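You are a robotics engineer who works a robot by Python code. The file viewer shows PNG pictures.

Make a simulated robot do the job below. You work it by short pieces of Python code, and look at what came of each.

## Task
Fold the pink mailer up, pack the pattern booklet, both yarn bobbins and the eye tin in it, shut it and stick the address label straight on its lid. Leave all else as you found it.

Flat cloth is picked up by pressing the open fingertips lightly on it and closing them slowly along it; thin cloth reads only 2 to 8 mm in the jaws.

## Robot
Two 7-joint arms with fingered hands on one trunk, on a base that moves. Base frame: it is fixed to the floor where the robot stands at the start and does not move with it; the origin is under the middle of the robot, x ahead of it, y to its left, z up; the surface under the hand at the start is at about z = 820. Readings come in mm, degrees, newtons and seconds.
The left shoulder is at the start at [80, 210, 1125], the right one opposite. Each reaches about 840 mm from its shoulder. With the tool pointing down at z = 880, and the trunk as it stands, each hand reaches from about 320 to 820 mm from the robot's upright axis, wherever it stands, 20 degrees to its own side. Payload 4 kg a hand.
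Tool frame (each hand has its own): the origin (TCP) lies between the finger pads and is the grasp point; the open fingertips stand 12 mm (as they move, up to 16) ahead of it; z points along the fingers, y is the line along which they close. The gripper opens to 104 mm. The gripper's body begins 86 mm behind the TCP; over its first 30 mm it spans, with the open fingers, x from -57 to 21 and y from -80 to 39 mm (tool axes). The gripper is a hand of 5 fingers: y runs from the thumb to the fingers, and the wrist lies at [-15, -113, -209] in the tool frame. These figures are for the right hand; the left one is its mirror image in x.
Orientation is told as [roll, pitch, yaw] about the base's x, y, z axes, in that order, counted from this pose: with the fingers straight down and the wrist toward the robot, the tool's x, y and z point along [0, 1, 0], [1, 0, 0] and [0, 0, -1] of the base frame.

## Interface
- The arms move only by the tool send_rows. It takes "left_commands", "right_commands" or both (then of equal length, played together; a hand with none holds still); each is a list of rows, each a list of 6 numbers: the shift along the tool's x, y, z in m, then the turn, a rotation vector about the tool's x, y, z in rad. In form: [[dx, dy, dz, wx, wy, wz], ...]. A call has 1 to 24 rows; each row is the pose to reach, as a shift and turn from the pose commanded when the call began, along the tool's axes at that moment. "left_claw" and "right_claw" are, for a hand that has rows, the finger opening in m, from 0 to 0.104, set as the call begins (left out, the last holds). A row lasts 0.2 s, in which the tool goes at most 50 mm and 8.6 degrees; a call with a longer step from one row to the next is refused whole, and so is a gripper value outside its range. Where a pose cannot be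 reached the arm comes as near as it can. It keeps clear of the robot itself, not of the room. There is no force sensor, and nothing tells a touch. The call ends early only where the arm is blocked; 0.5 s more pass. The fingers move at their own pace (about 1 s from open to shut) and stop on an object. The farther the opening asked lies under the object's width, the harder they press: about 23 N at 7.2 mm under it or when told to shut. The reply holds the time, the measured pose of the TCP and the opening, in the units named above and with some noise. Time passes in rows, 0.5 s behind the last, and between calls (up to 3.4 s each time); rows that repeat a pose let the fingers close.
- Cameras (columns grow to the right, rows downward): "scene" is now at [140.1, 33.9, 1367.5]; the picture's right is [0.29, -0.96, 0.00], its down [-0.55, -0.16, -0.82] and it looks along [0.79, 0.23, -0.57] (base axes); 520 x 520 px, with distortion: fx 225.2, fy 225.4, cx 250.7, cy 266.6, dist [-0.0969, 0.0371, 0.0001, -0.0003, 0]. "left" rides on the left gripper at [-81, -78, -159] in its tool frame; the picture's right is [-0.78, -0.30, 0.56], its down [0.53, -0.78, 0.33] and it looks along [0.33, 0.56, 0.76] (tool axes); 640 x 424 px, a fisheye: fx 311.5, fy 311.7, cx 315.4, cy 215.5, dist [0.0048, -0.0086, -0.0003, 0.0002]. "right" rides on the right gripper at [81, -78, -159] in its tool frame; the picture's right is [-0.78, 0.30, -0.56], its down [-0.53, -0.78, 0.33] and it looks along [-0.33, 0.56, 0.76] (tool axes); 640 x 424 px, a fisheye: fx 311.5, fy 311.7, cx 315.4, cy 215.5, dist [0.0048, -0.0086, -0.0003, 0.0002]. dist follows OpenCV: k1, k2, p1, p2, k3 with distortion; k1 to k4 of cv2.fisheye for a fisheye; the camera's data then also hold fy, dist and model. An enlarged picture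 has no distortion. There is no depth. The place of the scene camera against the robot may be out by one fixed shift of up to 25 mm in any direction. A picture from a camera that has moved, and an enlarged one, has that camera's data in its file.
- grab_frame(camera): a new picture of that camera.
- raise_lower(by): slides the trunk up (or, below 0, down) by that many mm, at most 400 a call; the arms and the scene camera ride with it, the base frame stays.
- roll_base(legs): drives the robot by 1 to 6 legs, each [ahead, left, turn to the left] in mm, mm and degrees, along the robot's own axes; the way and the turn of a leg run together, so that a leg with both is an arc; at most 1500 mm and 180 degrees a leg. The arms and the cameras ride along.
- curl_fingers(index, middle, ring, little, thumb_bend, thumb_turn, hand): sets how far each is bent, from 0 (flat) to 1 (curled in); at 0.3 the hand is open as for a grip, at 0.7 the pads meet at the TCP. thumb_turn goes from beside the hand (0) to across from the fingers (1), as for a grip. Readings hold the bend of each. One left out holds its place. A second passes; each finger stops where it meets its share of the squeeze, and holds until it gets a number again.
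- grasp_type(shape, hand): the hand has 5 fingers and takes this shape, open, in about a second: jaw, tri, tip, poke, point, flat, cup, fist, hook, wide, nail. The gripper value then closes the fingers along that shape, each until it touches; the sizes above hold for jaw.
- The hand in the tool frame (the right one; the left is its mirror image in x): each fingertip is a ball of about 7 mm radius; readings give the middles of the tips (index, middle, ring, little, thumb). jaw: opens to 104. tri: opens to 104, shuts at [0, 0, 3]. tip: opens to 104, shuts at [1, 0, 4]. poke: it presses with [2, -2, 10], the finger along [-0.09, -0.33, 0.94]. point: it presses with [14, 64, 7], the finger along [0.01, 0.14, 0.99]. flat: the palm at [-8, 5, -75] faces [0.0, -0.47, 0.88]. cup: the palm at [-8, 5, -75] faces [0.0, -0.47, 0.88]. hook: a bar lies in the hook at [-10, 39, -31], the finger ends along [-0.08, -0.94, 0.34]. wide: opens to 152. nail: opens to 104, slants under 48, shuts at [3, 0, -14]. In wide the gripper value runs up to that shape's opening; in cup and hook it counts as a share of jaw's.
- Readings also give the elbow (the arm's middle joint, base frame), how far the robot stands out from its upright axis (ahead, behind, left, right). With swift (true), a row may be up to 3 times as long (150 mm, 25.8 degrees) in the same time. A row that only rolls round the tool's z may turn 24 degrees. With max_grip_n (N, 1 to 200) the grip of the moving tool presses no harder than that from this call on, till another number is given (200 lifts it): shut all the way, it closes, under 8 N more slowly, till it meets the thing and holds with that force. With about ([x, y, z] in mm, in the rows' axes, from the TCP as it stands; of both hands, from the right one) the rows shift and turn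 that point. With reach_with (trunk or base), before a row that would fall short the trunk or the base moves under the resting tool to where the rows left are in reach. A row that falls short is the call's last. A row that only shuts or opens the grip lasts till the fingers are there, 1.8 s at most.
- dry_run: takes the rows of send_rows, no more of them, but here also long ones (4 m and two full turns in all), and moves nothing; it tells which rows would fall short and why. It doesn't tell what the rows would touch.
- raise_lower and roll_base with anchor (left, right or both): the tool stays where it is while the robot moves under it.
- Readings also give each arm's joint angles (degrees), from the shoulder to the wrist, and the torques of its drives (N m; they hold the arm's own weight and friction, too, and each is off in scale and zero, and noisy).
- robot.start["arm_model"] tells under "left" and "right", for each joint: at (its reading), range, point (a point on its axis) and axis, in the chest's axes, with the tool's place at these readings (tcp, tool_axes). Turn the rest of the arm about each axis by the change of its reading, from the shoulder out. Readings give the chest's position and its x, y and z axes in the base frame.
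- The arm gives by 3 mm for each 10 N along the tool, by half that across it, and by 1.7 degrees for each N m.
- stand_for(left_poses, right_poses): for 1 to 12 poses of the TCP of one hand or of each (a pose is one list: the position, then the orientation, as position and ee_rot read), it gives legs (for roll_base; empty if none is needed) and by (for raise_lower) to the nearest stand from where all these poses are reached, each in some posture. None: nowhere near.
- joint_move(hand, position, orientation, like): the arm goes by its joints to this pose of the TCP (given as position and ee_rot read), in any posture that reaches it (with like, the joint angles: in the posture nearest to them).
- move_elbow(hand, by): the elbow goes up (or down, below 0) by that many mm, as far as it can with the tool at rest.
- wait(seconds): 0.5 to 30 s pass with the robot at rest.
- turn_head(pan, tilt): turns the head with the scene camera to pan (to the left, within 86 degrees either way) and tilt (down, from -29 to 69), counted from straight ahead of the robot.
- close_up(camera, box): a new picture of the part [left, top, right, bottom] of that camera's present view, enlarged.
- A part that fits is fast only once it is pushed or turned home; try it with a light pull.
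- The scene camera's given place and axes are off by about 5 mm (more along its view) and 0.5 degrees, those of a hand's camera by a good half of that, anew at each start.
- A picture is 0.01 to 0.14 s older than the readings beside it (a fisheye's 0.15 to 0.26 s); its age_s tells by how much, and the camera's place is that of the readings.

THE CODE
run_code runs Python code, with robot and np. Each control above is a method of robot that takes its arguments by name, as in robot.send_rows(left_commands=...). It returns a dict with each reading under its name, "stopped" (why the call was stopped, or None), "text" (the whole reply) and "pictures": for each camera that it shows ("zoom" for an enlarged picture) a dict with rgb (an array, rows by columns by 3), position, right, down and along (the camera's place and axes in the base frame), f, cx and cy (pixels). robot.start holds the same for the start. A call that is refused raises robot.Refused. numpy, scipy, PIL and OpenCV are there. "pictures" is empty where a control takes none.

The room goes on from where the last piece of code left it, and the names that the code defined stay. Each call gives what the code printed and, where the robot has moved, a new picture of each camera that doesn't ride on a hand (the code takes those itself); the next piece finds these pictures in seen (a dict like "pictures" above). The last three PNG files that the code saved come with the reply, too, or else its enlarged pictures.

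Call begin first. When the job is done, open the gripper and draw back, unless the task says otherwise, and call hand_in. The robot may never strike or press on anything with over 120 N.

Request:
begin()

```text
The code runs in /workdir/runs/start0.
time_s: 0.0
left_position: [346.0, 373.5, 1035.6]
left_ee_rot: [-0.1, 0.0, -0.1]
left_grip_width: 103.6
left_shape: jaw
left_bend: [0.3, 0.3, 0.3, 0.3, 0.3, 0.97]
left_fingertips: [[-6.0, 58.1, 3.2], [11.0, 59.1, 4.4], [28.3, 59.4, -0.2], [43.6, 57.4, -18.8], [0.1, -58.5, 2.3]]
left_joint angles: [-97.2, -66.5, 146.0, 120.7, 76.9, -114.3, 15.4]
left_joint torques: [0.38, -10.5, 2.11, -1.0, -0.31, 0.88, 0.11]
left_elbow: [99.6, 475.2, 991.0]
right_position: [562.0, -40.2, 1036.7]
right_ee_rot: [-0.1, 0.2, 0.1]
right_grip_width: 103.5
right_shape: jaw
right_bend: [0.3, 0.3, 0.3, 0.3, 0.3, 0.97]
right_fingertips: [[5.1, 58.0, 3.4], [-10.8, 59.6, 4.4], [-27.8, 58.9, 0.2], [-42.6, 57.0, -18.9], [0.0, -59.0, 2.2]]
right_joint angles: [-25.2, 64.4, 3.6, 85.3, -18.2, -113.5, 9.9]
right_joint torques: [-0.21, 17.6, -0.3, 2.34, -0.1, 0.55, -0.26]
right_elbow: [314.6, -94.5, 975.6]
trunk travel left (down, up): [-500.0, 340.0]
robot x, y, heading: [-0.3, -1.2, 0.1]
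stands out: [638.0, 270.0, 546.0, 294.0]
chest position: [2.8, 1.8, 1125.1]
chest axes: [[1.0, 0.0, -0.0023], [0.0, 1.0, -0.0014], [0.0023, 0.0014, 1.0]]
head pan, tilt: [16.6, 34.8]
at 0 s; pictures: scene
```

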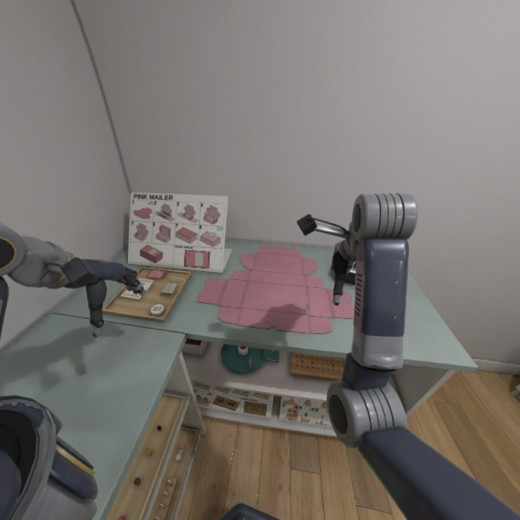

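```python
from PIL import Image
import cv2, json
def save(p,name):
    Image.fromarray(p['rgb']).save(name)
r=robot.close_up(camera='scene',box=[120,180,240,290]); z1=r['pictures']['zoom']; save(z1,'a.png')
r=robot.close_up(camera='scene',box=[185,225,375,355]); z2=r['pictures']['zoom']; save(z2,'b.png')
r=robot.close_up(camera='scene',box=[95,250,205,330]); z3=r['pictures']['zoom']; save(z3,'c.png')
print(r['text'])
print({k:v for k,v in z3.items() if k!='rgb'}, z3['rgb'].shape)
print(robot.start.keys())
print(robot.start['arm_model'])
```

```text
4.44 times; it has an f, cx and cy of its own
{'position': array([ 140.1,   33.9, 1367.5]), 'right': array([ 2.859e-01, -9.583e-01,  7.000e-04]), 'down': array([-0.5485, -0.1643, -0.8198]), 'along': array([ 0.7857,  0.234 , -0.5726]), 'f': 1000.2, 'cx': 723.7, 'cy': 151.1, 'age_s': 0.043} (520, 520, 3)
dict_keys(['stopped', 'text', 'time_s', 'left_position', 'left_ee_rot', 'left_grip_width', 'left_shape', 'left_bend', 'left_fingertips', 'left_joint angles', 'left_joint torques', 'left_elbow', 'right_position', 'right_ee_rot', 'right_grip_width', 'right_shape', 'right_bend', 'right_fingertips', 'right_joint angles', 'right_joint torques', 'right_elbow', 'trunk travel left (down, up)', 'robot x, y, heading', 'stands out', 'chest position', 'chest axes', 'head pan, tilt', 'pictures', 'arm_model'])
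{'left': {'at': [-97.17, -66.5, 146.04, 120.67, 76.93, -114.29, 15.43], 'range': [[-107.0, 107.0], [-66.0, 124.0], [-147.0, 147.0], [2.0, 147.0], [-164.0, 164.0], [-115.0, 115.0], [-172.0, 172.0]], 'point': [[77.3, 208.3, 70.6], [77.4, 208.4, 0.6], [87.8, 290.3, -35.2], [100.2, 476.4, -133.8], [135.5, 434.7, -52.4], [227.7, 385.2, 122.7], [270.0, 385.2, 66.9]], 'axis': [[-0.0023, -0.0014, 1.0], [-0.9922, 0.1248, -0.0021], [-0.1153, -0.9104, 0.3972], [0.7963, -0.3238, -0.5109], [-0.4519, 0.243, -0.8583], [-0.2115, -0.9639, -0.1615], [-0.604, -0.001, 0.797]], 'slides': [False, False, False, False, False, False, False], 'tcp': [341.8, 370.4, -86.2], 'tool_axes': [[-0.0005, 1.0, 0.0009], [1.0, 0.0005, 0.0028], [0.0028, 0.0009, -1.0]]}, 'right': {'at': [-25.18, 64.44, 3.58, 85.34, -18.21, -113.46, 9.87], 'range': [[-107.0, 107.0], [-66.0, 124.0], [-147.0, 147.0], [2.0, 147.0], [-164.0, 164.0], [-115.0, 115.0], [-172.0, 172.0]], 'point': [[77.3, -211.7, 70.0], [77.4, -211.6, 0.0], [151.0, -177.0, -38.6], [314.4, -98.8, -146.8], [344.8, -91.3, -53.8], [442.5, -59.4, 122.4], [484.9, -59.4, 66.6]], 'axis': [[0.0023, 0.0014, -1.0], [0.4254, -0.905, -0.0003], [0.8174, 0.3844, -0.429], [0.4003, -0.9146, -0.0567], [0.4792, 0.1562, 0.8637], [0.1362, -0.9853, 0.1027], [0.6047, 0.0005, -0.7965]], 'slides': [False, False, False, False, False, False, False], 'tcp': [556.8, -44.3, -86.4], 'tool_axes': [[0.0003, 1.0, 0.0009], [1.0, -0.0003, 0.0036], [0.0036, 0.0009, -1.0]]}}
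at 0 s; pictures: a.png, b.png, c.png
```

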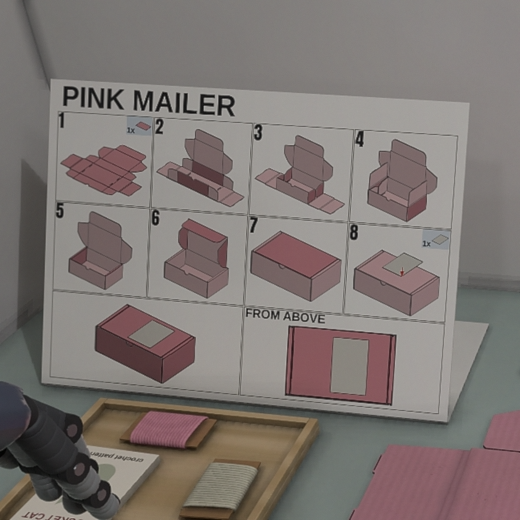

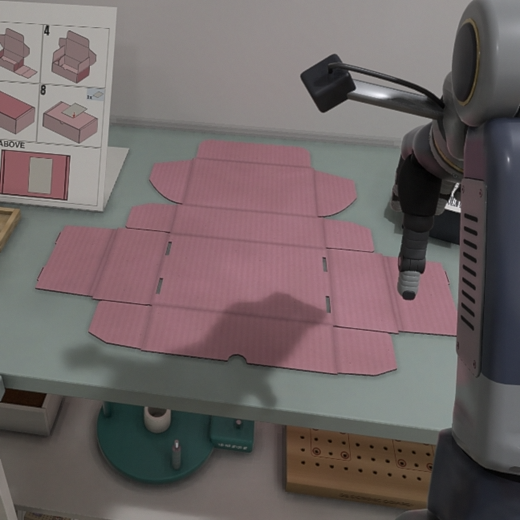

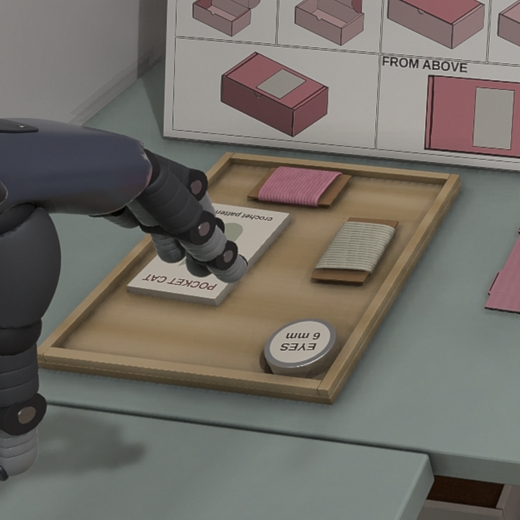

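```python
ims=[]
for b in ([128,200,182,254],[172,200,226,254],[128,222,182,276],[172,222,226,276]):
    r=robot.close_up(camera='scene',box=b); ims.append(r['pictures']['zoom']['rgb'])
Image.fromarray(np.vstack([np.hstack(ims[:2]),np.hstack(ims[2:])])).save('a.png')
for c in ('left','right'):
    r=robot.grab_frame(camera=c); save(r['pictures'][c],c+'.png')
```

```text
at 0 s; pictures: a.png, left.png, right.png
```

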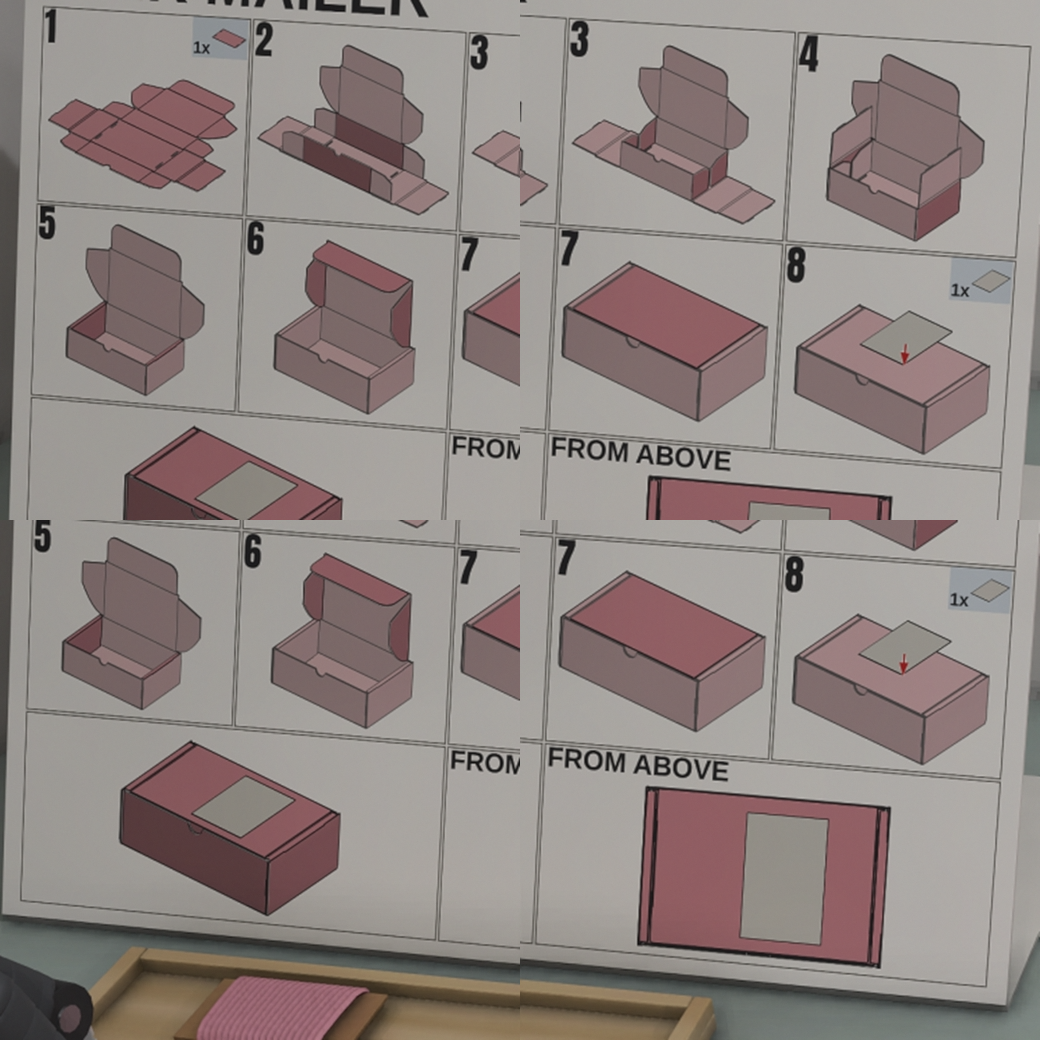

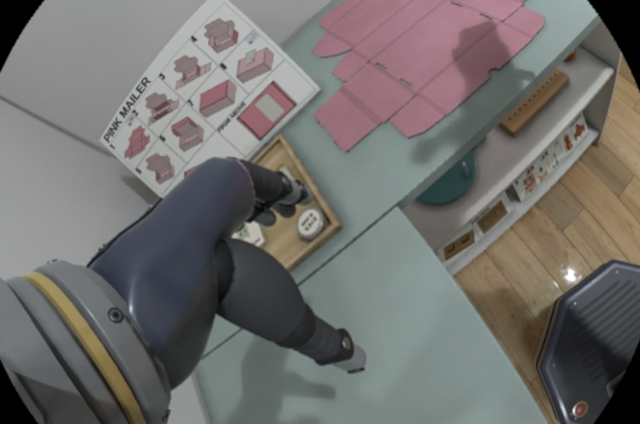

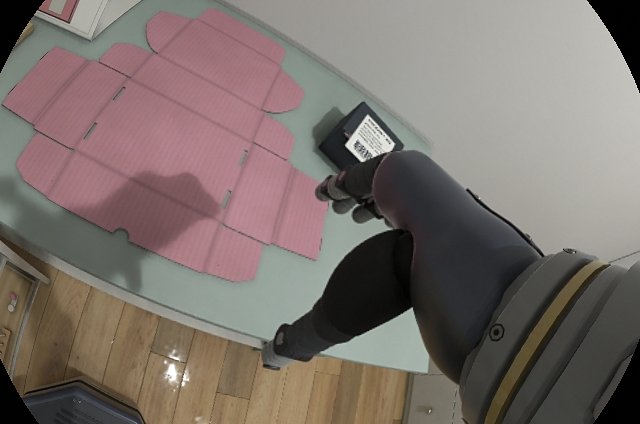

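```python
from scipy.spatial.transform import Rotation as Rot, Slerp
R0=np.array([[0,1,0],[1,0,0],[0,0,-1.]]).T
def rpy2R(rpy): return Rot.from_euler('xyz',rpy,degrees=True).as_matrix()@R0
def R2rpy(R): return Rot.from_matrix(R@R0.T).as_euler('xyz',degrees=True)
print({k:v for k,v in robot.start['pictures']['scene'].items() if k!='rgb'})
pr=robot.grab_frame(camera='right'); print(pr['text']); print(pr.keys()); print({k:v for k,v in pr['pictures']['right'].items() if k!='rgb'})
def camR(p):
    M=np.array([p['right'],p['down'],p['along']],float)
    u,s,vt=np.linalg.svd(M); return u@vt
def proj(p,P):
    P=np.asarray(P,float); sh=P.shape[:-1]
    X=(P.reshape(-1,3)-np.array(p['position']))@camR(p).T
    fx=p['f']; fy=p.get('fy',fx); d=p.get('dist'); m=p.get('model')
    if d is not None and m is not None and 'fish' in str(m):
        r=np.hypot(X[:,0],X[:,1]); th=np.arctan2(r,X[:,2])
        td=th*(1+d[0]*th**2+d[1]*th**4+d[2]*th**6+d[3]*th**8)
        s=td/np.maximum(r,1e-9); x=X[:,0]*s; y=X[:,1]*s
    else:
        zz=np.maximum(X[:,2],1e-3); x=X[:,0]/zz; y=X[:,1]/zz
        if d is not None:
            r2=x*x+y*y; k=1+d[0]*r2+d[1]*r2**2+d[4]*r2**3
            x,y=x*k+2*d[2]*x*y+d[3]*(r2+2*x*x), y*k+d[2]*(r2+2*y*y)+2*d[3]*x*y
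    return np.stack([x*fx+p['cx'],y*fy+p['cy']],-1).reshape(sh+(2,))
def ray(p,uv):
    fx=p['f']; fy=p.get('fy',fx); d=p.get('dist'); m=p.get('model')
    K=np.array([[fx,0,p['cx']],[0,fy,p['cy']],[0,0,1.]])
    uv=np.array(uv,float).reshape(1,1,2)
    if d is not None and m is not None and 'fish' in str(m):
        x=(uv[0,0,0]-p['cx'])/fx; y=(uv[0,0,1]-p['cy'])/fy; td=np.hypot(x,y); th=td
        for _ in range(20): th=td/(1+d[0]*th**2+d[1]*th**4+d[2]*th**6+d[3]*th**8)
        v=np.array([np.sin(th)*x/max(td,1e-9),np.sin(th)*y/max(td,1e-9),np.cos(th)])
    else:
        xy=cv2.undistortPoints(uv,K,np.array(d if d is not None else [0,0,0,0,0],float))[0,0]
        v=np.array([xy[0],xy[1],1.])
    v=camR(p).T@v; return v/np.linalg.norm(v)
def hit(p,uv,z=820):
    v=ray(p,uv); o=np.array(p['position'],float); return o+v*(z-o[2])/v[2]
def tri(obs):
    A=np.zeros((3,3)); b=np.zeros(3)
    for p,uv in obs:
        v=ray(p,uv); M=np.eye(3)-np.outer(v,v); A+=M; b+=M@np.array(p['position'],float)
    X=np.linalg.solve(A,b)
    return X,[round(float(np.linalg.norm(np.cross(X-p['position'],ray(p,uv)))),1) for p,uv in obs]
def topview(p,x0,x1,y0,y1,z=820,s=1.5,grid=50):
    H=int((x1-x0)*s); W=int((y1-y0)*s)
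    xs=x1-np.arange(H)/s; ys=y1-np.arange(W)/s
    X,Y=np.meshgrid(xs,ys,indexing='ij')
    uv=proj(p,np.stack([X,Y,np.full_like(X,z)],-1)).astype(np.float32)
    im=cv2.remap(np.ascontiguousarray(p['rgb']),uv[...,0],uv[...,1],cv2.INTER_CUBIC)
    if grid:
        ov=im.copy()
        for x in range(int(np.ceil(x0/grid))*grid,int(x1)+1,grid):
            r=int(round((x1-x)*s)); cv2.line(ov,(0,r),(W,r),(255,255,0),1); cv2.putText(im,str(x),(2,r-2),0,0.4,(0,0,255),1);cv2.putText(ov,str(x),(2,r-2),0,0.4,(0,0,255),1)
        for y in range(int(np.ceil(y0/grid))*grid,int(y1)+1,grid):
            c=int(round((y1-y)*s)); cv2.line(ov,(c,0),(c,H),(255,255,0),1); cv2.putText(im,str(y),(c+2,12),0,0.4,(0,0,255),1);cv2.putText(ov,str(y),(c+2,12),0,0.4,(0,0,255),1)
        im=cv2.addWeighted(im,0.75,ov,0.25,0)
    return im
def sv(im,name): Image.fromarray(im).save(name)
pR=pr['pictures']['right']; pS=robot.start['pictures']['scene']
sv(topview(pR,400,1100,-300,500,s=1.2),'a.png'); sv(topview(z2,400,1100,-300,500,s=1.2),'b.png'); sv(topview(pS,-100,1200,-600,1000,s=0.6,grid=100),'c.png')
```

```text
{'position': array([ 140.1,   33.9, 1367.5]), 'right': array([ 2.859e-01, -9.583e-01,  7.000e-04]), 'down': array([-0.5485, -0.1643, -0.8198]), 'along': array([ 0.7857,  0.234 , -0.5726]), 'f': 225.2, 'cx': 250.7, 'cy': 266.6, 'fy': 225.4, 'dist': array([-0.0969,  0.0371,  0.0001, -0.0003,  0.    ]), 'model': 'radial', 'age_s': 0.043}
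taken
dict_keys(['stopped', 'text', 'taken', 'pictures'])
{'position': array([ 483.6,   40.1, 1193.6]), 'right': array([ 0.2972, -0.7752,  0.5574]), 'down': array([-0.7776, -0.5353, -0.3297]), 'along': array([ 0.554 , -0.3354, -0.7619]), 'f': 311.5, 'cx': 315.4, 'cy': 215.5, 'fy': 311.7, 'dist': array([ 0.0048, -0.0086, -0.0003,  0.0002]), 'model': 'fisheye', 'age_s': 0.169}
at 0 s; pictures: a.png, b.png, c.png
```

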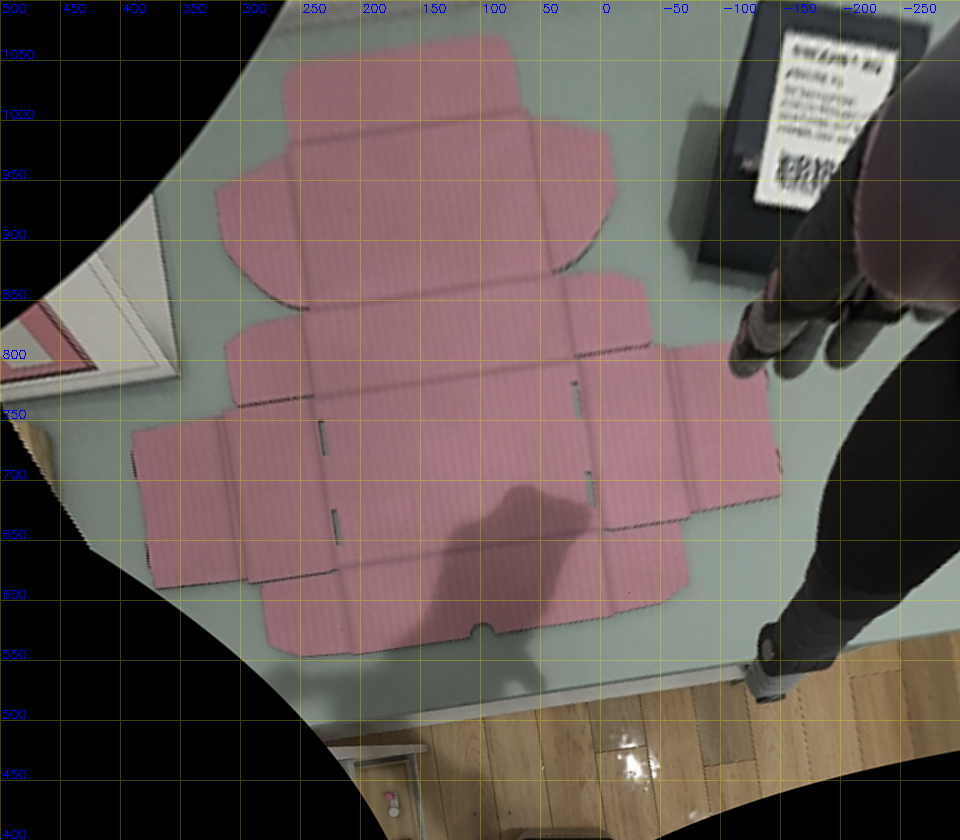

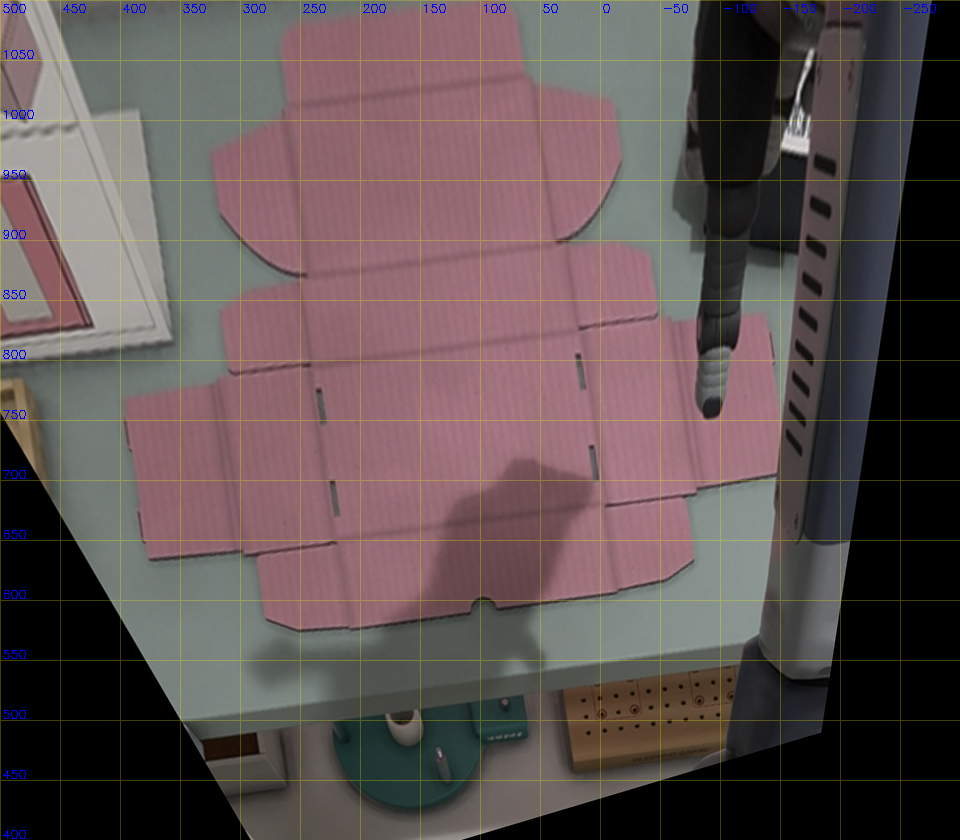

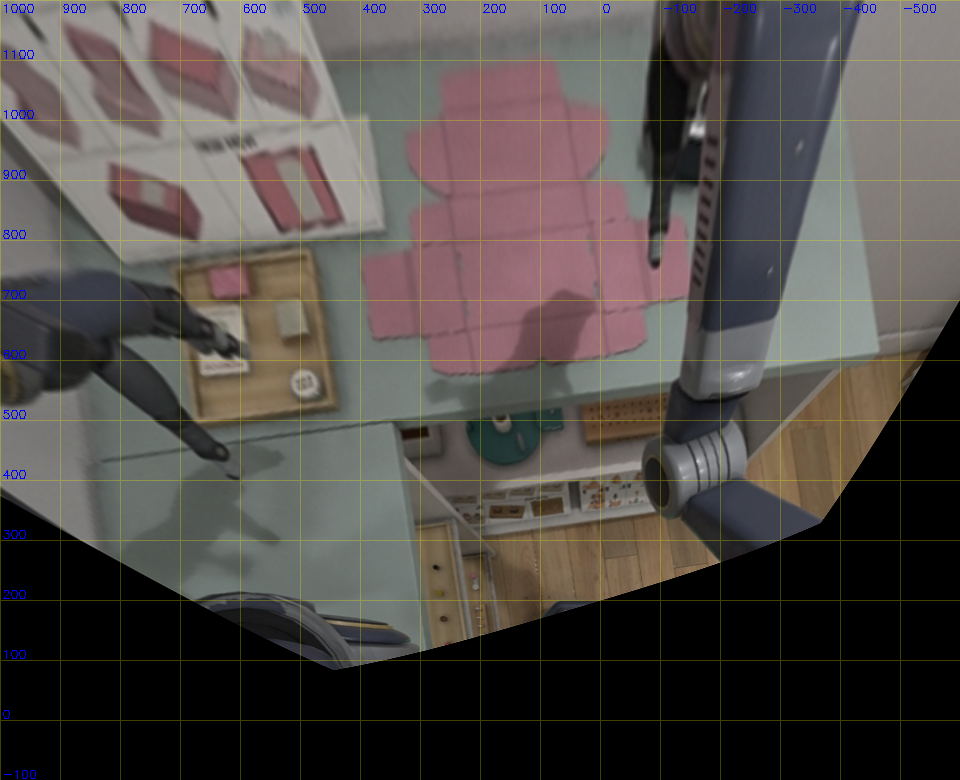

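```python
ims=[];P=[]
for pan,tilt in ((0,69),(70,55),(-60,55),(0,40)):
    r=robot.turn_head(pan=pan,tilt=tilt); p=r['pictures']['scene']; P.append(p); ims.append(p['rgb'])
    print({k:v for k,v in p.items() if k in('position',)})
print(r['text'])
sv(np.vstack([np.hstack(ims[:2]),np.hstack(ims[2:])]),'a.png')
sv(topview(P[0],-300,700,-700,700,z=0,s=0.6,grid=100),'b.png')
```

```text
Traceback (most recent call last):
  File "code4", line 3, in <module>
    r=robot.turn_head(pan=pan,tilt=tilt); p=r['pictures']['scene']; P.append(p); ims.append(p['rgb'])
                                            ~~~~~~~~~~~~~^^^^^^^^^
KeyError: 'scene'
at 1 s; pictures: scene
```

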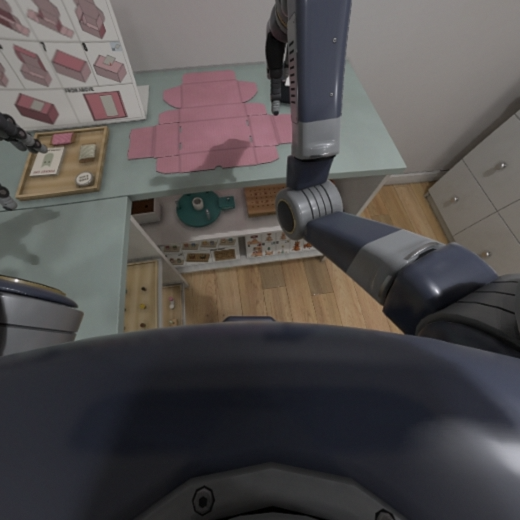

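```python
def grab(c='scene'): return robot.grab_frame(camera=c)['pictures'][c]
def zoom(c,box): return robot.close_up(camera=c,box=[float(b) for b in box])['pictures']['zoom']
ims=[];P=[]
for pan,tilt in ((0,69),(80,55),(-70,55),(0,45)):
    r=robot.turn_head(pan=pan,tilt=tilt); p=grab(); P.append(p); ims.append(p['rgb'])
    print({k:v for k,v in p.items() if k in('position',)})
print(r['text'])
sv(np.vstack([np.hstack(ims[:2]),np.hstack(ims[2:])]),'a.png')
sv(np.hstack([topview(pR,-300,700,-500,500,z=0,s=0.5,grid=100),topview(P[0],-300,700,-500,500,z=0,s=0.5,grid=100)]),'b.png')
sv(topview(P[1],-500,700,0,1000,z=820,s=0.6,grid=100),'c.png')
```

```text
{'position': array([  99.4,    1.8, 1313.4])}
{'position': array([  48.5,   88.9, 1331.8])}
{'position': array([  63.2,  -81.2, 1332. ])}
{'position': array([ 134.6,    1.7, 1348.5])}
time_s: 8.9
left_position: [346.4, 373.3, 1035.7]
left_ee_rot: [-0.2, 0.1, -0.1]
left_grip_width: 103.6
left_shape: jaw
left_bend: [0.3, 0.3, 0.3, 0.3, 0.3, 0.97]
left_fingertips: [[-6.0, 58.1, 3.2], [11.0, 59.1, 4.4], [28.3, 59.4, -0.2], [43.6, 57.4, -18.8], [0.1, -58.5, 2.3]]
left_joint angles: [-97.3, -66.6, 146.0, 120.6, 76.9, -114.3, 15.5]
left_joint torques: [0.27, -10.42, 2.08, -1.02, -0.29, 0.93, 0.06]
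left_elbow: [101.8, 479.5, 992.9]
right_position: [561.7, -40.1, 1036.5]
right_ee_rot: [-0.2, 0.2, 0.1]
right_grip_width: 103.5
right_shape: jaw
right_bend: [0.3, 0.3, 0.3, 0.3, 0.3, 0.97]
right_fingertips: [[5.1, 58.0, 3.4], [-10.8, 59.6, 4.4], [-27.8, 58.9, 0.2], [-42.6, 57.0, -18.9], [0.0, -59.0, 2.2]]
right_joint angles: [-25.2, 64.4, 3.5, 85.3, -18.3, -113.5, 9.9]
right_joint torques: [-0.19, 17.64, -0.2, 2.61, -0.05, 0.57, -0.22]
right_elbow: [314.6, -94.5, 975.6]
trunk travel left (down, up): [-500.0, 340.0]
robot x, y, heading: [-0.3, -1.2, 0.1]
stands out: [637.0, 270.0, 546.0, 294.0]
chest position: [2.7, 1.8, 1125.1]
chest axes: [[1.0, 0.0, -0.0023], [0.0, 1.0, -0.0014], [0.0023, 0.0014, 1.0]]
head pan, tilt: [-0.1, 45.0]
at 9 s; pictures: scene, a.png, b.png, c.png
```

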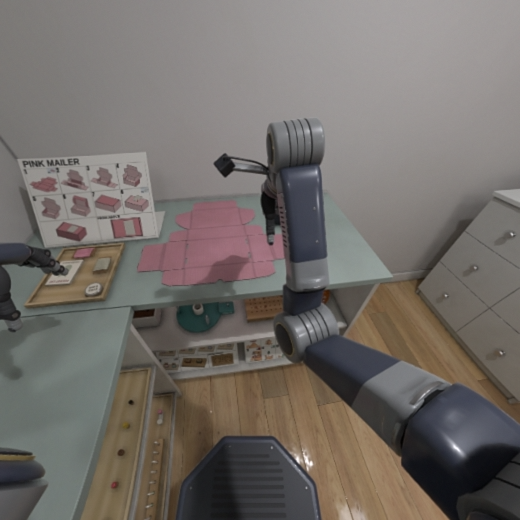

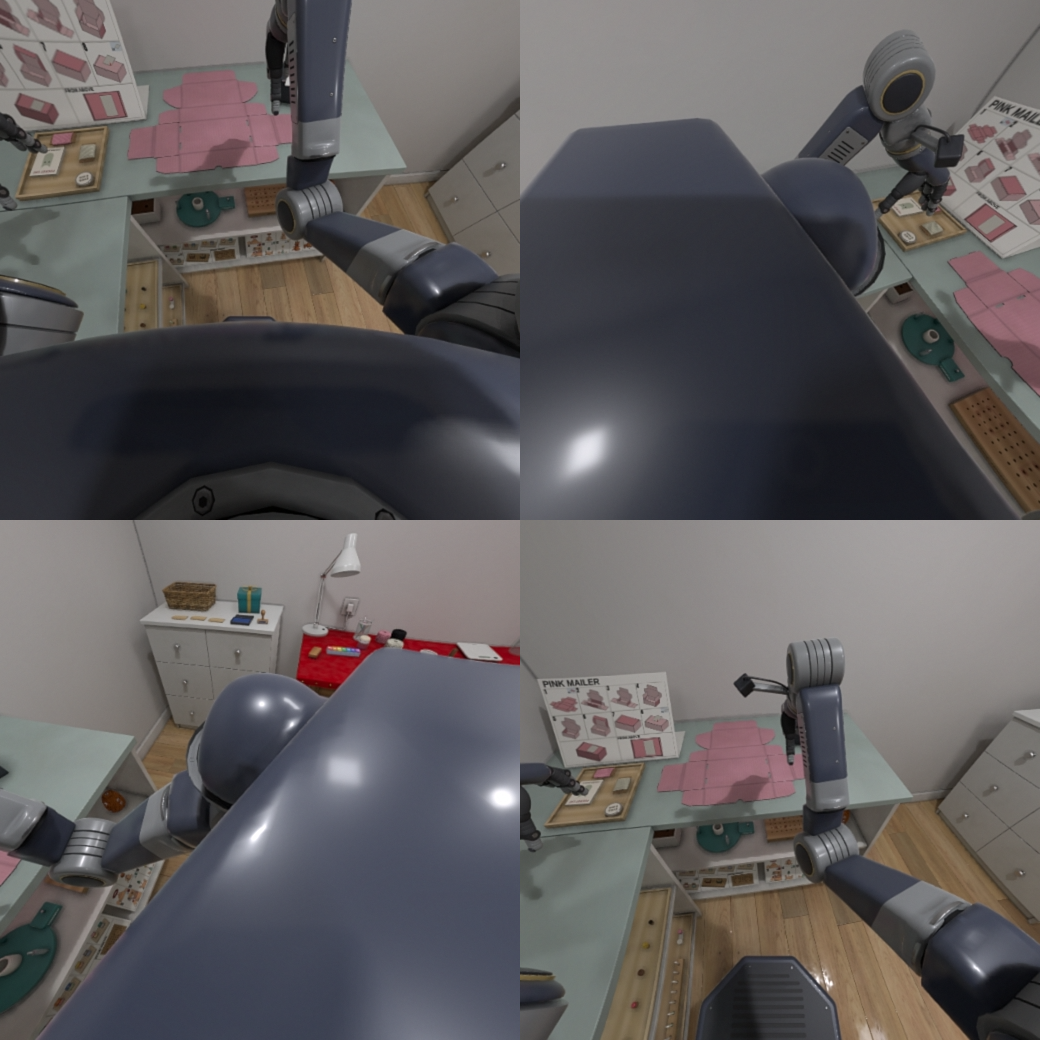

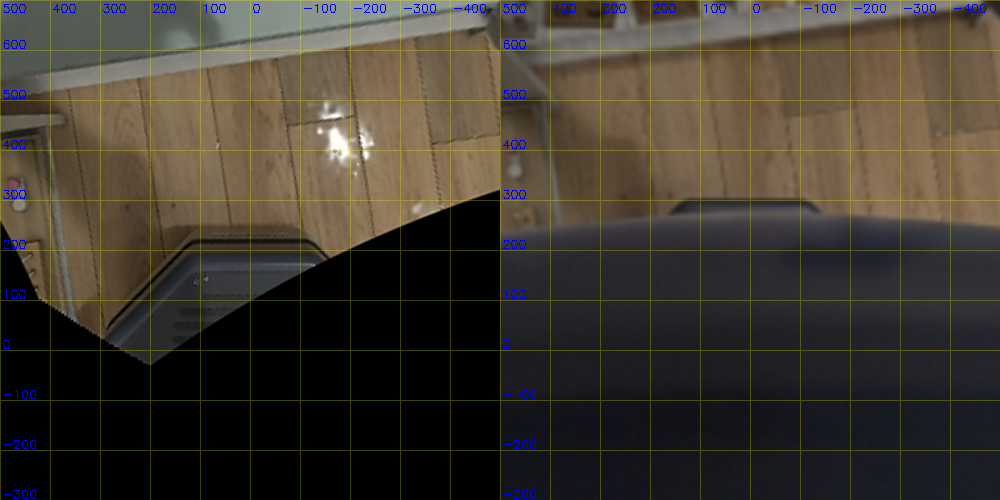

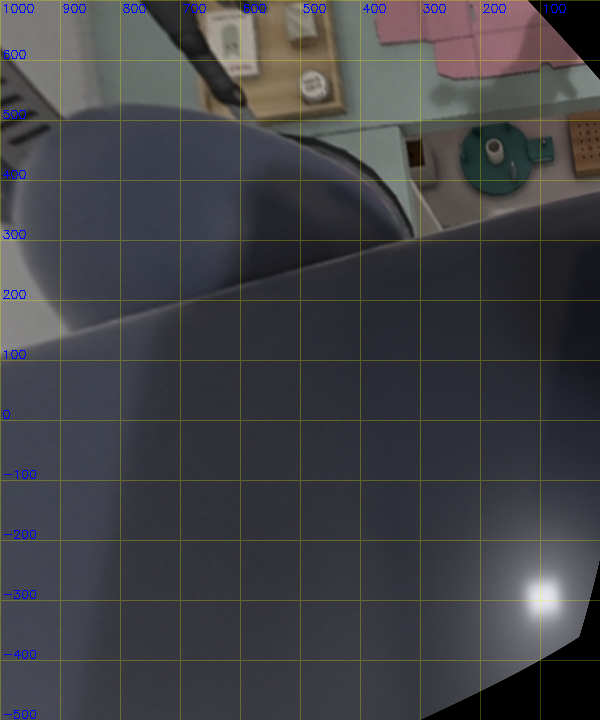

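```python
S={}; cmd={}
def upd(r):
    for k,v in r.items():
        if k not in('pictures',): S[k]=v
    return r
def meas(h): return np.array(S[h+'_position'],float), rpy2R(S[h+'_ee_rot'])
def sync(hs=('left','right')):
    for h in hs: cmd[h]=meas(h)
def st():
    for h in ('left','right'):
        print(h,S[h+'_position'],S[h+'_ee_rot'],'w',S[h+'_grip_width'],S[h+'_shape'],'err',np.round(meas(h)[0]-cmd[h][0],1),'q',np.round(S[h+'_joint angles']).astype(int).tolist())
def interp(a,b,t):
    rv=Rot.from_matrix(a[1].T@b[1]).as_rotvec()
    return a[0]+(b[0]-a[0])*t, a[1]@Rot.from_rotvec(rv*t).as_matrix()
def dist(a,b): return np.linalg.norm(a[0]-b[0]), np.degrees(Rot.from_matrix(a[1].T@b[1]).magnitude())
def rel(a,b): return list(a[1].T@(b[0]-a[0])/1000)+list(Rot.from_matrix(a[1].T@b[1]).as_rotvec())
def dense(paths,step,astep):
    n=max(len(v) for v in paths.values())
    out={h:[] for h in paths}; cur={h:cmd[h] for h in paths}
    for i in range(n):
        tg={h:paths[h][min(i,len(paths[h])-1)] for h in paths}
        tg={h:(np.array(t[0],float),t[1]) for h,t in tg.items()}
        k=1
        for h in paths:
            d,a=dist(cur[h],tg[h]); k=max(k,int(np.ceil(d/step-1e-6)),int(np.ceil(a/astep-1e-6)))
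        for j in range(1,k+1):
            for h in paths: out[h].append(interp(cur[h],tg[h],j/k))
        cur=tg
    return out
def go(left=None,right=None,step=35,astep=7.5,lc=None,rc=None,hold=0,**kw):
    paths={}
    for h,v in (('left',left),('right',right)):
        if v is not None: paths[h]=v if isinstance(v,list) else [v]
    if lc is not None and 'left' not in paths: paths['left']=[cmd['left']]
    if rc is not None and 'right' not in paths: paths['right']=[cmd['right']]
    D=dense(paths,step,astep)
    for h in D: D[h]+= [D[h][-1]]*hold
    n=len(next(iter(D.values())))
    for i in range(0,n,24):
        a=dict(kw)
        for h in D: a[h+'_commands']=[[float(x) for x in rel(cmd[h],t)] for t in D[h][i:i+24]]
        if i==0:
            if lc is not None: a['left_claw']=lc/1000
            if rc is not None: a['right_claw']=rc/1000
        r=upd(robot.send_rows(**a))
        if r['stopped']:
            print('STOPPED',r['stopped']); sync(D.keys()); return False
        for h in D: cmd[h]=D[h][i:i+24][-1]
    return True
def dry(left=None,right=None):
    a={}
    for h,v in (('left',left),('right',right)):
        if v is not None:
            v=v if isinstance(v,list) else [v]
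            a[h+'_commands']=[[float(x) for x in rel(cmd[h],(np.array(t[0],float),t[1]))] for t in v]
    r=robot.dry_run(**a); return r['text']
upd(r); sync()
r=upd(robot.raise_lower(by=150)); print(r['stopped']); sync()
r=upd(robot.roll_base(legs=[[0,-15,0],[0,0,8],[130,0,0]])); print(r['text']); sync()
```

```text
None
time_s: 14.3
left_position: [422.9, 420.8, 1186.5]
left_ee_rot: [-0.2, 0.2, 7.7]
left_grip_width: 103.6
left_shape: jaw
left_bend: [0.3, 0.3, 0.3, 0.3, 0.3, 0.97]
left_fingertips: [[-6.0, 58.1, 3.2], [11.0, 59.1, 4.4], [28.3, 59.4, -0.2], [43.6, 57.4, -18.8], [0.1, -58.5, 2.3]]
left_joint angles: [-97.1, -66.8, 146.1, 120.5, 77.3, -114.3, 15.6]
left_joint torques: [0.25, -9.82, 2.55, -0.74, -0.22, 0.79, 0.13]
left_elbow: [165.2, 488.3, 1138.1]
right_position: [691.7, 38.7, 1185.1]
right_ee_rot: [-0.2, 0.1, 7.8]
right_grip_width: 103.5
right_shape: jaw
right_bend: [0.3, 0.3, 0.3, 0.3, 0.3, 0.97]
right_fingertips: [[5.1, 58.0, 3.4], [-10.8, 59.6, 4.4], [-27.8, 58.9, 0.2], [-42.6, 57.0, -18.9], [0.0, -59.0, 2.2]]
right_joint angles: [-25.2, 64.7, 3.7, 85.3, -18.4, -113.7, 9.7]
right_joint torques: [-1.07, 17.02, -1.11, 2.73, -0.16, 0.46, -0.23]
right_elbow: [456.6, -50.6, 1126.8]
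trunk travel left (down, up): [-649.0, 191.0]
robot x, y, heading: [130.3, 5.5, 7.7]
stands out: [638.0, 270.0, 547.0, 294.0]
chest position: [133.3, 6.4, 1272.9]
chest axes: [[0.9907, 0.1359, -0.0027], [-0.1359, 0.9907, -0.0015], [0.0025, 0.0019, 1.0]]
head pan, tilt: [-0.1, 45.0]
at 14 s; pictures: scene
```

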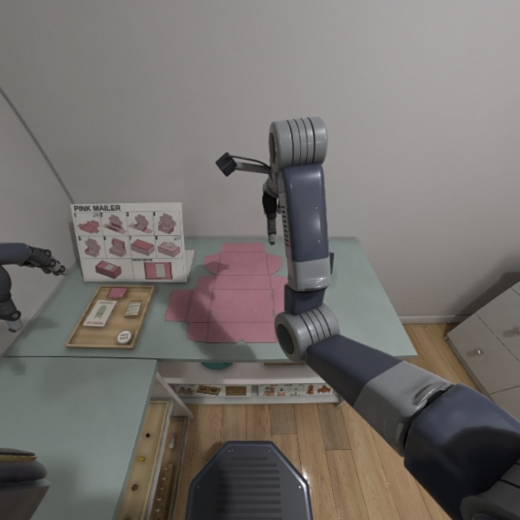

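```python
TH=8.0
Q=Rot.from_euler('z',TH,degrees=True).as_matrix()
def meas(h): return Q.T@np.array(S[h+'_position'],float), Q.T@rpy2R(S[h+'_ee_rot'])
SOFF=np.zeros(3)
def conv(p,c):
    p=dict(p)
    for k in('position','right','down','along'): p[k]=Q.T@np.array(p[k],float)
    p['cam']=c
    if c=='scene': p['position']=p['position']+SOFF
    return p
def grab(c='scene'): return conv(robot.grab_frame(camera=c)['pictures'][c],c)
def zoom(c,box): return conv(robot.close_up(camera=c,box=[float(b) for b in box])['pictures']['zoom'],c)
def st():
    for h in ('left','right'):
        m=meas(h)
        print(h,np.round(m[0],1),np.round(R2rpy(m[1]),1),'w',S[h+'_grip_width'],S[h+'_shape'],'err',np.round(m[0]-cmd[h][0],1),round(dist(m,cmd[h])[1],1),'q',np.round(S[h+'_joint angles']).astype(int).tolist(),'elb',np.round(Q.T@np.array(S[h+'_elbow'])))
def Pz(x,y,z,r=0,p=0,yw=0): return (np.array([x,y,z],float),rpy2R([r,p,yw]))
sync(); st()
print(dry(right=Pz(660,-250,1030,0,0,40),left=Pz(600,330,1050,0,0,-40)))
```

```text
left [ 477.3  357.8 1186.5] [-0.2  0.2 -0.3] w 103.6 jaw err [0. 0. 0.] 0.0 q [-97, -67, 146, 120, 77, -114, 16] elb [ 232.  461. 1138.]
right [ 690.4  -57.9 1185.1] [-0.2  0.1 -0.2] w 103.5 jaw err [0. 0. 0.] 0.0 q [-25, 65, 4, 85, -18, -114, 10] elb [ 445. -114. 1127.]
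every row is in reach
left fingertips at the last pose, as now bent (base frame): [[593.0, 374.0, 1047.0], [603.0, 387.0, 1046.0], [613.0, 401.0, 1050.0], [618.0, 416.0, 1069.0], [497.0, 440.0, 1048.0]]
right fingertips at the last pose, as now bent (base frame): [[722.0, -110.0, 1028.0], [735.0, -120.0, 1027.0], [748.0, -132.0, 1031.0], [758.0, -143.0, 1050.0], [648.0, -201.0, 1029.0]]
at 14 s; pictures: scene
```

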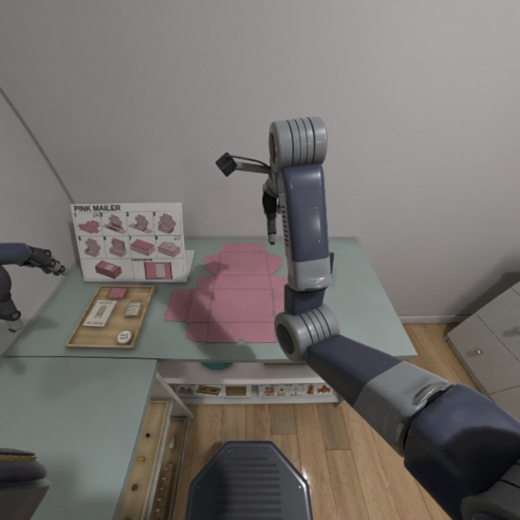

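```python
AM=robot.start['arm_model']
def chest():
    return Q.T@np.array(S['chest position'],float), Q.T@np.array(S['chest axes'],float).T
def fk(h,q,full=False):
    m=AM[h]; R=np.eye(3); t=np.zeros(3); pts=[]; axs=[]
    for i in range(7):
        a=np.array(m['axis'][i]); a=a/np.linalg.norm(a); p=np.array(m['point'][i])
        pts.append(R@p+t); axs.append(R@a)
        Ri=Rot.from_rotvec(a*np.radians(q[i]-m['at'][i])).as_matrix()
        t=t+R@(p-Ri@p); R=R@Ri
    c,C=chest()
    P=C@(R@np.array(m['tcp'])+t)+c; RR=C@R@np.array(m['tool_axes']).T
    if full: return P,RR,np.array([C@p+c for p in pts]),np.array([C@a for a in axs])
    return P,RR
for h in ('left','right'):
    f=fk(h,S[h+'_joint angles']); print(f[0],R2rpy(f[1]))
from scipy.optimize import least_squares
def ik(h,pose,q0,w=0.02):
    rg=np.array(AM[h]['range']); q0=np.clip(np.array(q0,float),rg[:,0]+1,rg[:,1]-1)
    def f(q):
        P,R=fk(h,q); return np.r_[P-pose[0],np.degrees(Rot.from_matrix(R@pose[1].T).as_rotvec())*4,(q-q0)*w]
    s=least_squares(f,q0,bounds=(rg[:,0],rg[:,1])); return s.x,np.linalg.norm(s.fun[:6])
go(right=Pz(660,-250,1030,0,0,40)); st()
qr=np.array(S['right_joint angles'])
m=meas('right'); 
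rng=np.random.default_rng(0)
for k in range(10):
    rg=np.array(AM['left']['range']); q,e=ik('left',Pz(660,230,1030,0,0,-40),rng.uniform(rg[:,0],rg[:,1])*0.7)
    print(np.round(q),round(e,1),np.round(fk('left',q,True)[2][3]))
```

```text
[ 475.34163193  356.9334948  1186.36092586] [-0.14811702  0.05770946 -0.1594489 ]
[ 688.96532608  -59.33258848 1186.61347812] [-0.06893151  0.00394151 -0.28854237]
left [ 476.9  357.5 1186.6] [-0.2  0.2 -0.3] w 103.6 jaw err [-0.5 -0.3  0.1] 0.0 q [-97, -67, 146, 120, 77, -114, 16] elb [ 232.  461. 1138.]
right [ 658.9 -248.  1030.9] [ 0.3 -0.3 39.8] w 103.7 jaw err [-1.1  2.   0.9] 0.5 q [3, 40, 19, 92, 21, -109, -49] elb [ 392. -227. 1033.]
[  42.  124. -145.   91.   13.   22.  104.] 0.1 [ 380.  362. 1456.]
[  -0.   42.   26.   91. -164.  111.  126.] 0.0 [ 399.  184. 1041.]
[ -24.   63.   69.   91.  -23. -109.  -84.] 0.0 [ 444.   70. 1133.]
[  12.   40.    8.   91. -153.  107.  134.] 0.0 [ 383.  229. 1031.]
[   4.   41.   20.   91. -160.  110.  129.] 0.0 [ 393.  199. 1037.]
[ -23.   61.   66.   91.  -19. -110.  -81.] 0.0 [ 441.   77. 1122.]
[   5.   41.   19.   91.   21. -110.  -51.] 0.0 [ 392.  201. 1036.]
[  60.  104. -111.  100.  -90.   30. -172.] 37.5 [ 341.  452. 1354.]
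[  17.   40.    1.   91.   31. -106.  -43.] 0.0 [ 378.  245. 1031.]
[  17.   40.    1.   91.   32. -106.  -43.] 0.0 [ 377.  246. 1031.]
at 16 s; pictures: scene
```

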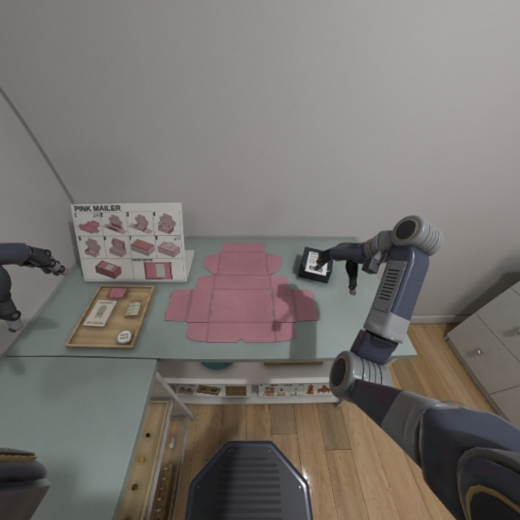

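```python
def jm(h,pose,like=None):
    a=dict(hand=h,position=[float(x) for x in Q@pose[0]],orientation=[float(x) for x in R2rpy(Q@pose[1])])
    if like is not None: a['like']=[float(x) for x in like]
    r=upd(robot.joint_move(**a)); 
    if r['stopped']: print('STOP',r['stopped']); sync([h])
    else: cmd[h]=(np.array(pose[0],float),pose[1])
jm('left',Pz(640,270,1100,0,0,-40),like=[17,45,5,91,25,-108,-45]); st()
pS1=grab(); pL1=grab('left'); pR1=grab('right')
sv(np.vstack([pL1['rgb'],pR1['rgb']]),'a.png')
sv(np.hstack([topview(pL1,500,1120,-300,330,s=1.1),topview(pR1,500,1120,-300,330,s=1.1)]),'b.png')
zS1=zoom('scene',[155,215,345,360])
sv(topview(zS1,500,1120,-300,330,s=1.1),'c.png')
```

```text
Traceback (most recent call last):
  File "code9", line 8, in <module>
    jm('left',Pz(640,270,1100,0,0,-40),like=[17,45,5,91,25,-108,-45]); st()
    ~~^^^^^^^^^^^^^^^^^^^^^^^^^^^^^^^^^^^^^^^^^^^^^^^^^^^^^^^^^^^^^^^
  File "code9", line 5, in jm
    r=upd(robot.joint_move(**a));
          ~~~~~~~~~~~~~~~~^^^^^
Refused: it found no way there; nothing moved
at 16 s; pictures: scene
```

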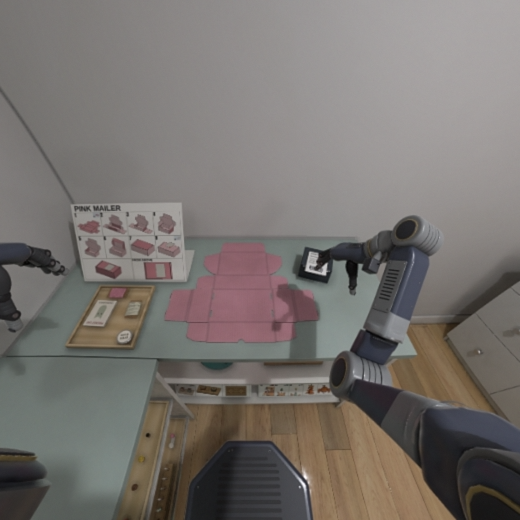

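```python
q0=np.array(S['left_joint angles'])
for pose in (Pz(640,270,1100,0,0,-40),Pz(600,270,1000,0,0,-20),Pz(550,300,1000,0,0,0),Pz(600,250,1000,0,-30,0)):
    q1,e=ik('left',pose,[17,45,5,91,25,-108,-45]); print(np.round(q1),e)
    print(np.round([fk('left',q0+(q1-q0)*t)[0] for t in np.linspace(0,1,6)]).tolist())
print(dry(left=Pz(640,270,1050,0,0,-40)))
```

```text
[  29.   49.   -6.   92.   42. -115.  -37.] 0.00973840817529778
[[474.0, 355.0, 1188.0], [388.0, 353.0, 1012.0], [368.0, 234.0, 924.0], [453.0, 136.0, 941.0], [570.0, 148.0, 1017.0], [640.0, 270.0, 1100.0]]
[  17.   25.    9.  107.   22. -104.  -35.] 0.004603605128236676
[[474.0, 355.0, 1188.0], [401.0, 381.0, 1034.0], [358.0, 312.0, 926.0], [400.0, 223.0, 891.0], [503.0, 200.0, 922.0], [600.0, 270.0, 1000.0]]
[  18.   16.   11.  120.   15. -102.  -22.] 0.008042868752402383
[[474.0, 355.0, 1188.0], [401.0, 388.0, 1043.0], [351.0, 334.0, 941.0], [379.0, 260.0, 902.0], [466.0, 239.0, 926.0], [550.0, 300.0, 1000.0]]
[ 20.  -8.   1. 123.  25. -52. -24.] 0.01943605624670546
[[474.0, 355.0, 1188.0], [433.0, 395.0, 1059.0], [396.0, 365.0, 950.0], [418.0, 296.0, 895.0], [503.0, 247.0, 913.0], [600.0, 250.0, 1000.0]]
left hand would fall short: row 1 (row 1: joint 1, 2 at its end (1 is at the shoulder); short by 48.0 mm and 8.0 degrees; another posture of the arm reaches the last pose; with reach_with the robot looks for a place from which the rows are in reach)
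left fingertips at the last pose, as now bent (base frame): [[641.0, 320.0, 1047.0], [651.0, 334.0, 1046.0], [661.0, 348.0, 1050.0], [666.0, 362.0, 1069.0], [545.0, 387.0, 1048.0]]
at 16 s; pictures: scene
```

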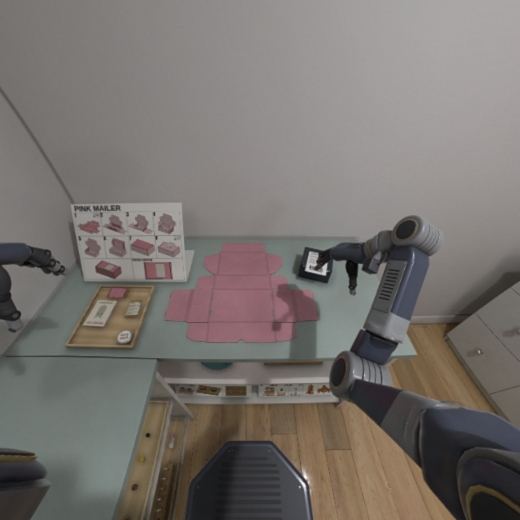

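```python
r=upd(robot.raise_lower(by=150)); sync()
q0=np.array(S['left_joint angles'])
for pose in (Pz(520,260,1080,0,-20,0),Pz(560,270,1070,0,0,-20),Pz(520,300,1060,0,0,0)):
    q1,e=ik('left',pose,[17,25,5,100,25,-90,-30]); print(np.round(q1),e)
    print(np.round([fk('left',q0+(q1-q0)*t)[0] for t in np.linspace(0,1,6)]).tolist())
    try:
        jm('left',pose,like=q1); break
    except robot.Refused as ex: print(ex)
st()
```

```text
[ 24. -23.   6. 125.  33. -53. -36.] 0.015216065963867547
[[475.0, 354.0, 1337.0], [427.0, 404.0, 1219.0], [373.0, 390.0, 1112.0], [366.0, 328.0, 1042.0], [425.0, 271.0, 1030.0], [520.0, 260.0, 1080.0]]
left [ 520.2  259.1 1080.9] [  0.1 -19.9   0.2] w 103.6 jaw err [ 0.2 -0.9  0.9] 0.3 q [22, -24, 7, 126, 32, -52, -35] elb [  82.  142. 1156.]
right [ 658.4 -248.2 1180.5] [ 0.   0.  39.9] w 103.7 jaw err [ 0.3 -1.2  1.2] 0.1 q [2, 40, 19, 92, 20, -110, -49] elb [ 388. -225. 1183.]
at 24 s; pictures: scene
```

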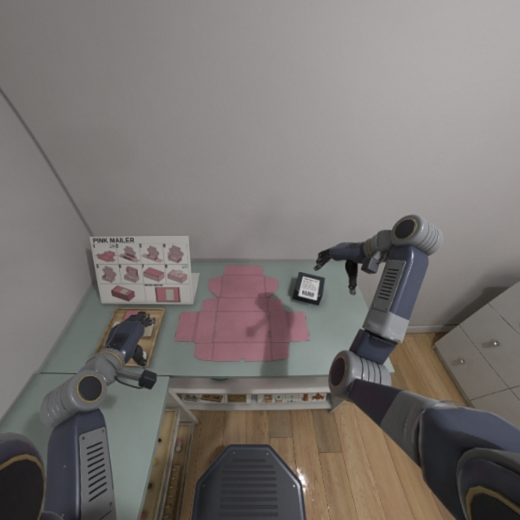

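```python
go(left=Pz(660,270,1180,0,0,-40))
r=upd(robot.raise_lower(by=-150)); sync()
r=upd(robot.turn_head(pan=0,tilt=50)); st()
pS1=grab(); pL1=grab('left'); pR1=grab('right')
sv(np.vstack([pL1['rgb'],pR1['rgb']]),'a.png')
sv(np.hstack([topview(pL1,500,1120,-300,330,s=1.1),topview(pR1,500,1120,-300,330,s=1.1)]),'b.png')
zS1=zoom('scene',[155,195,345,340])
sv(topview(zS1,500,1120,-300,330,s=1.1),'c.png')
```

```text
left [ 659.2  271.1 1028.7] [ -0.1  -0.1 -40.1] w 103.6 jaw err [ 0.3  0.1 -0.5] 0.1 q [21, 41, 4, 88, 32, -108, -48] elb [ 383.  258. 1036.]
right [ 659.3 -247.4 1030.7] [-0.1  0.  39.9] w 103.7 jaw err [ 0.3  0.1 -0.5] 0.0 q [2, 40, 20, 92, 20, -110, -49] elb [ 389. -228. 1034.]
at 29 s; pictures: scene, a.png, b.png, c.png
```

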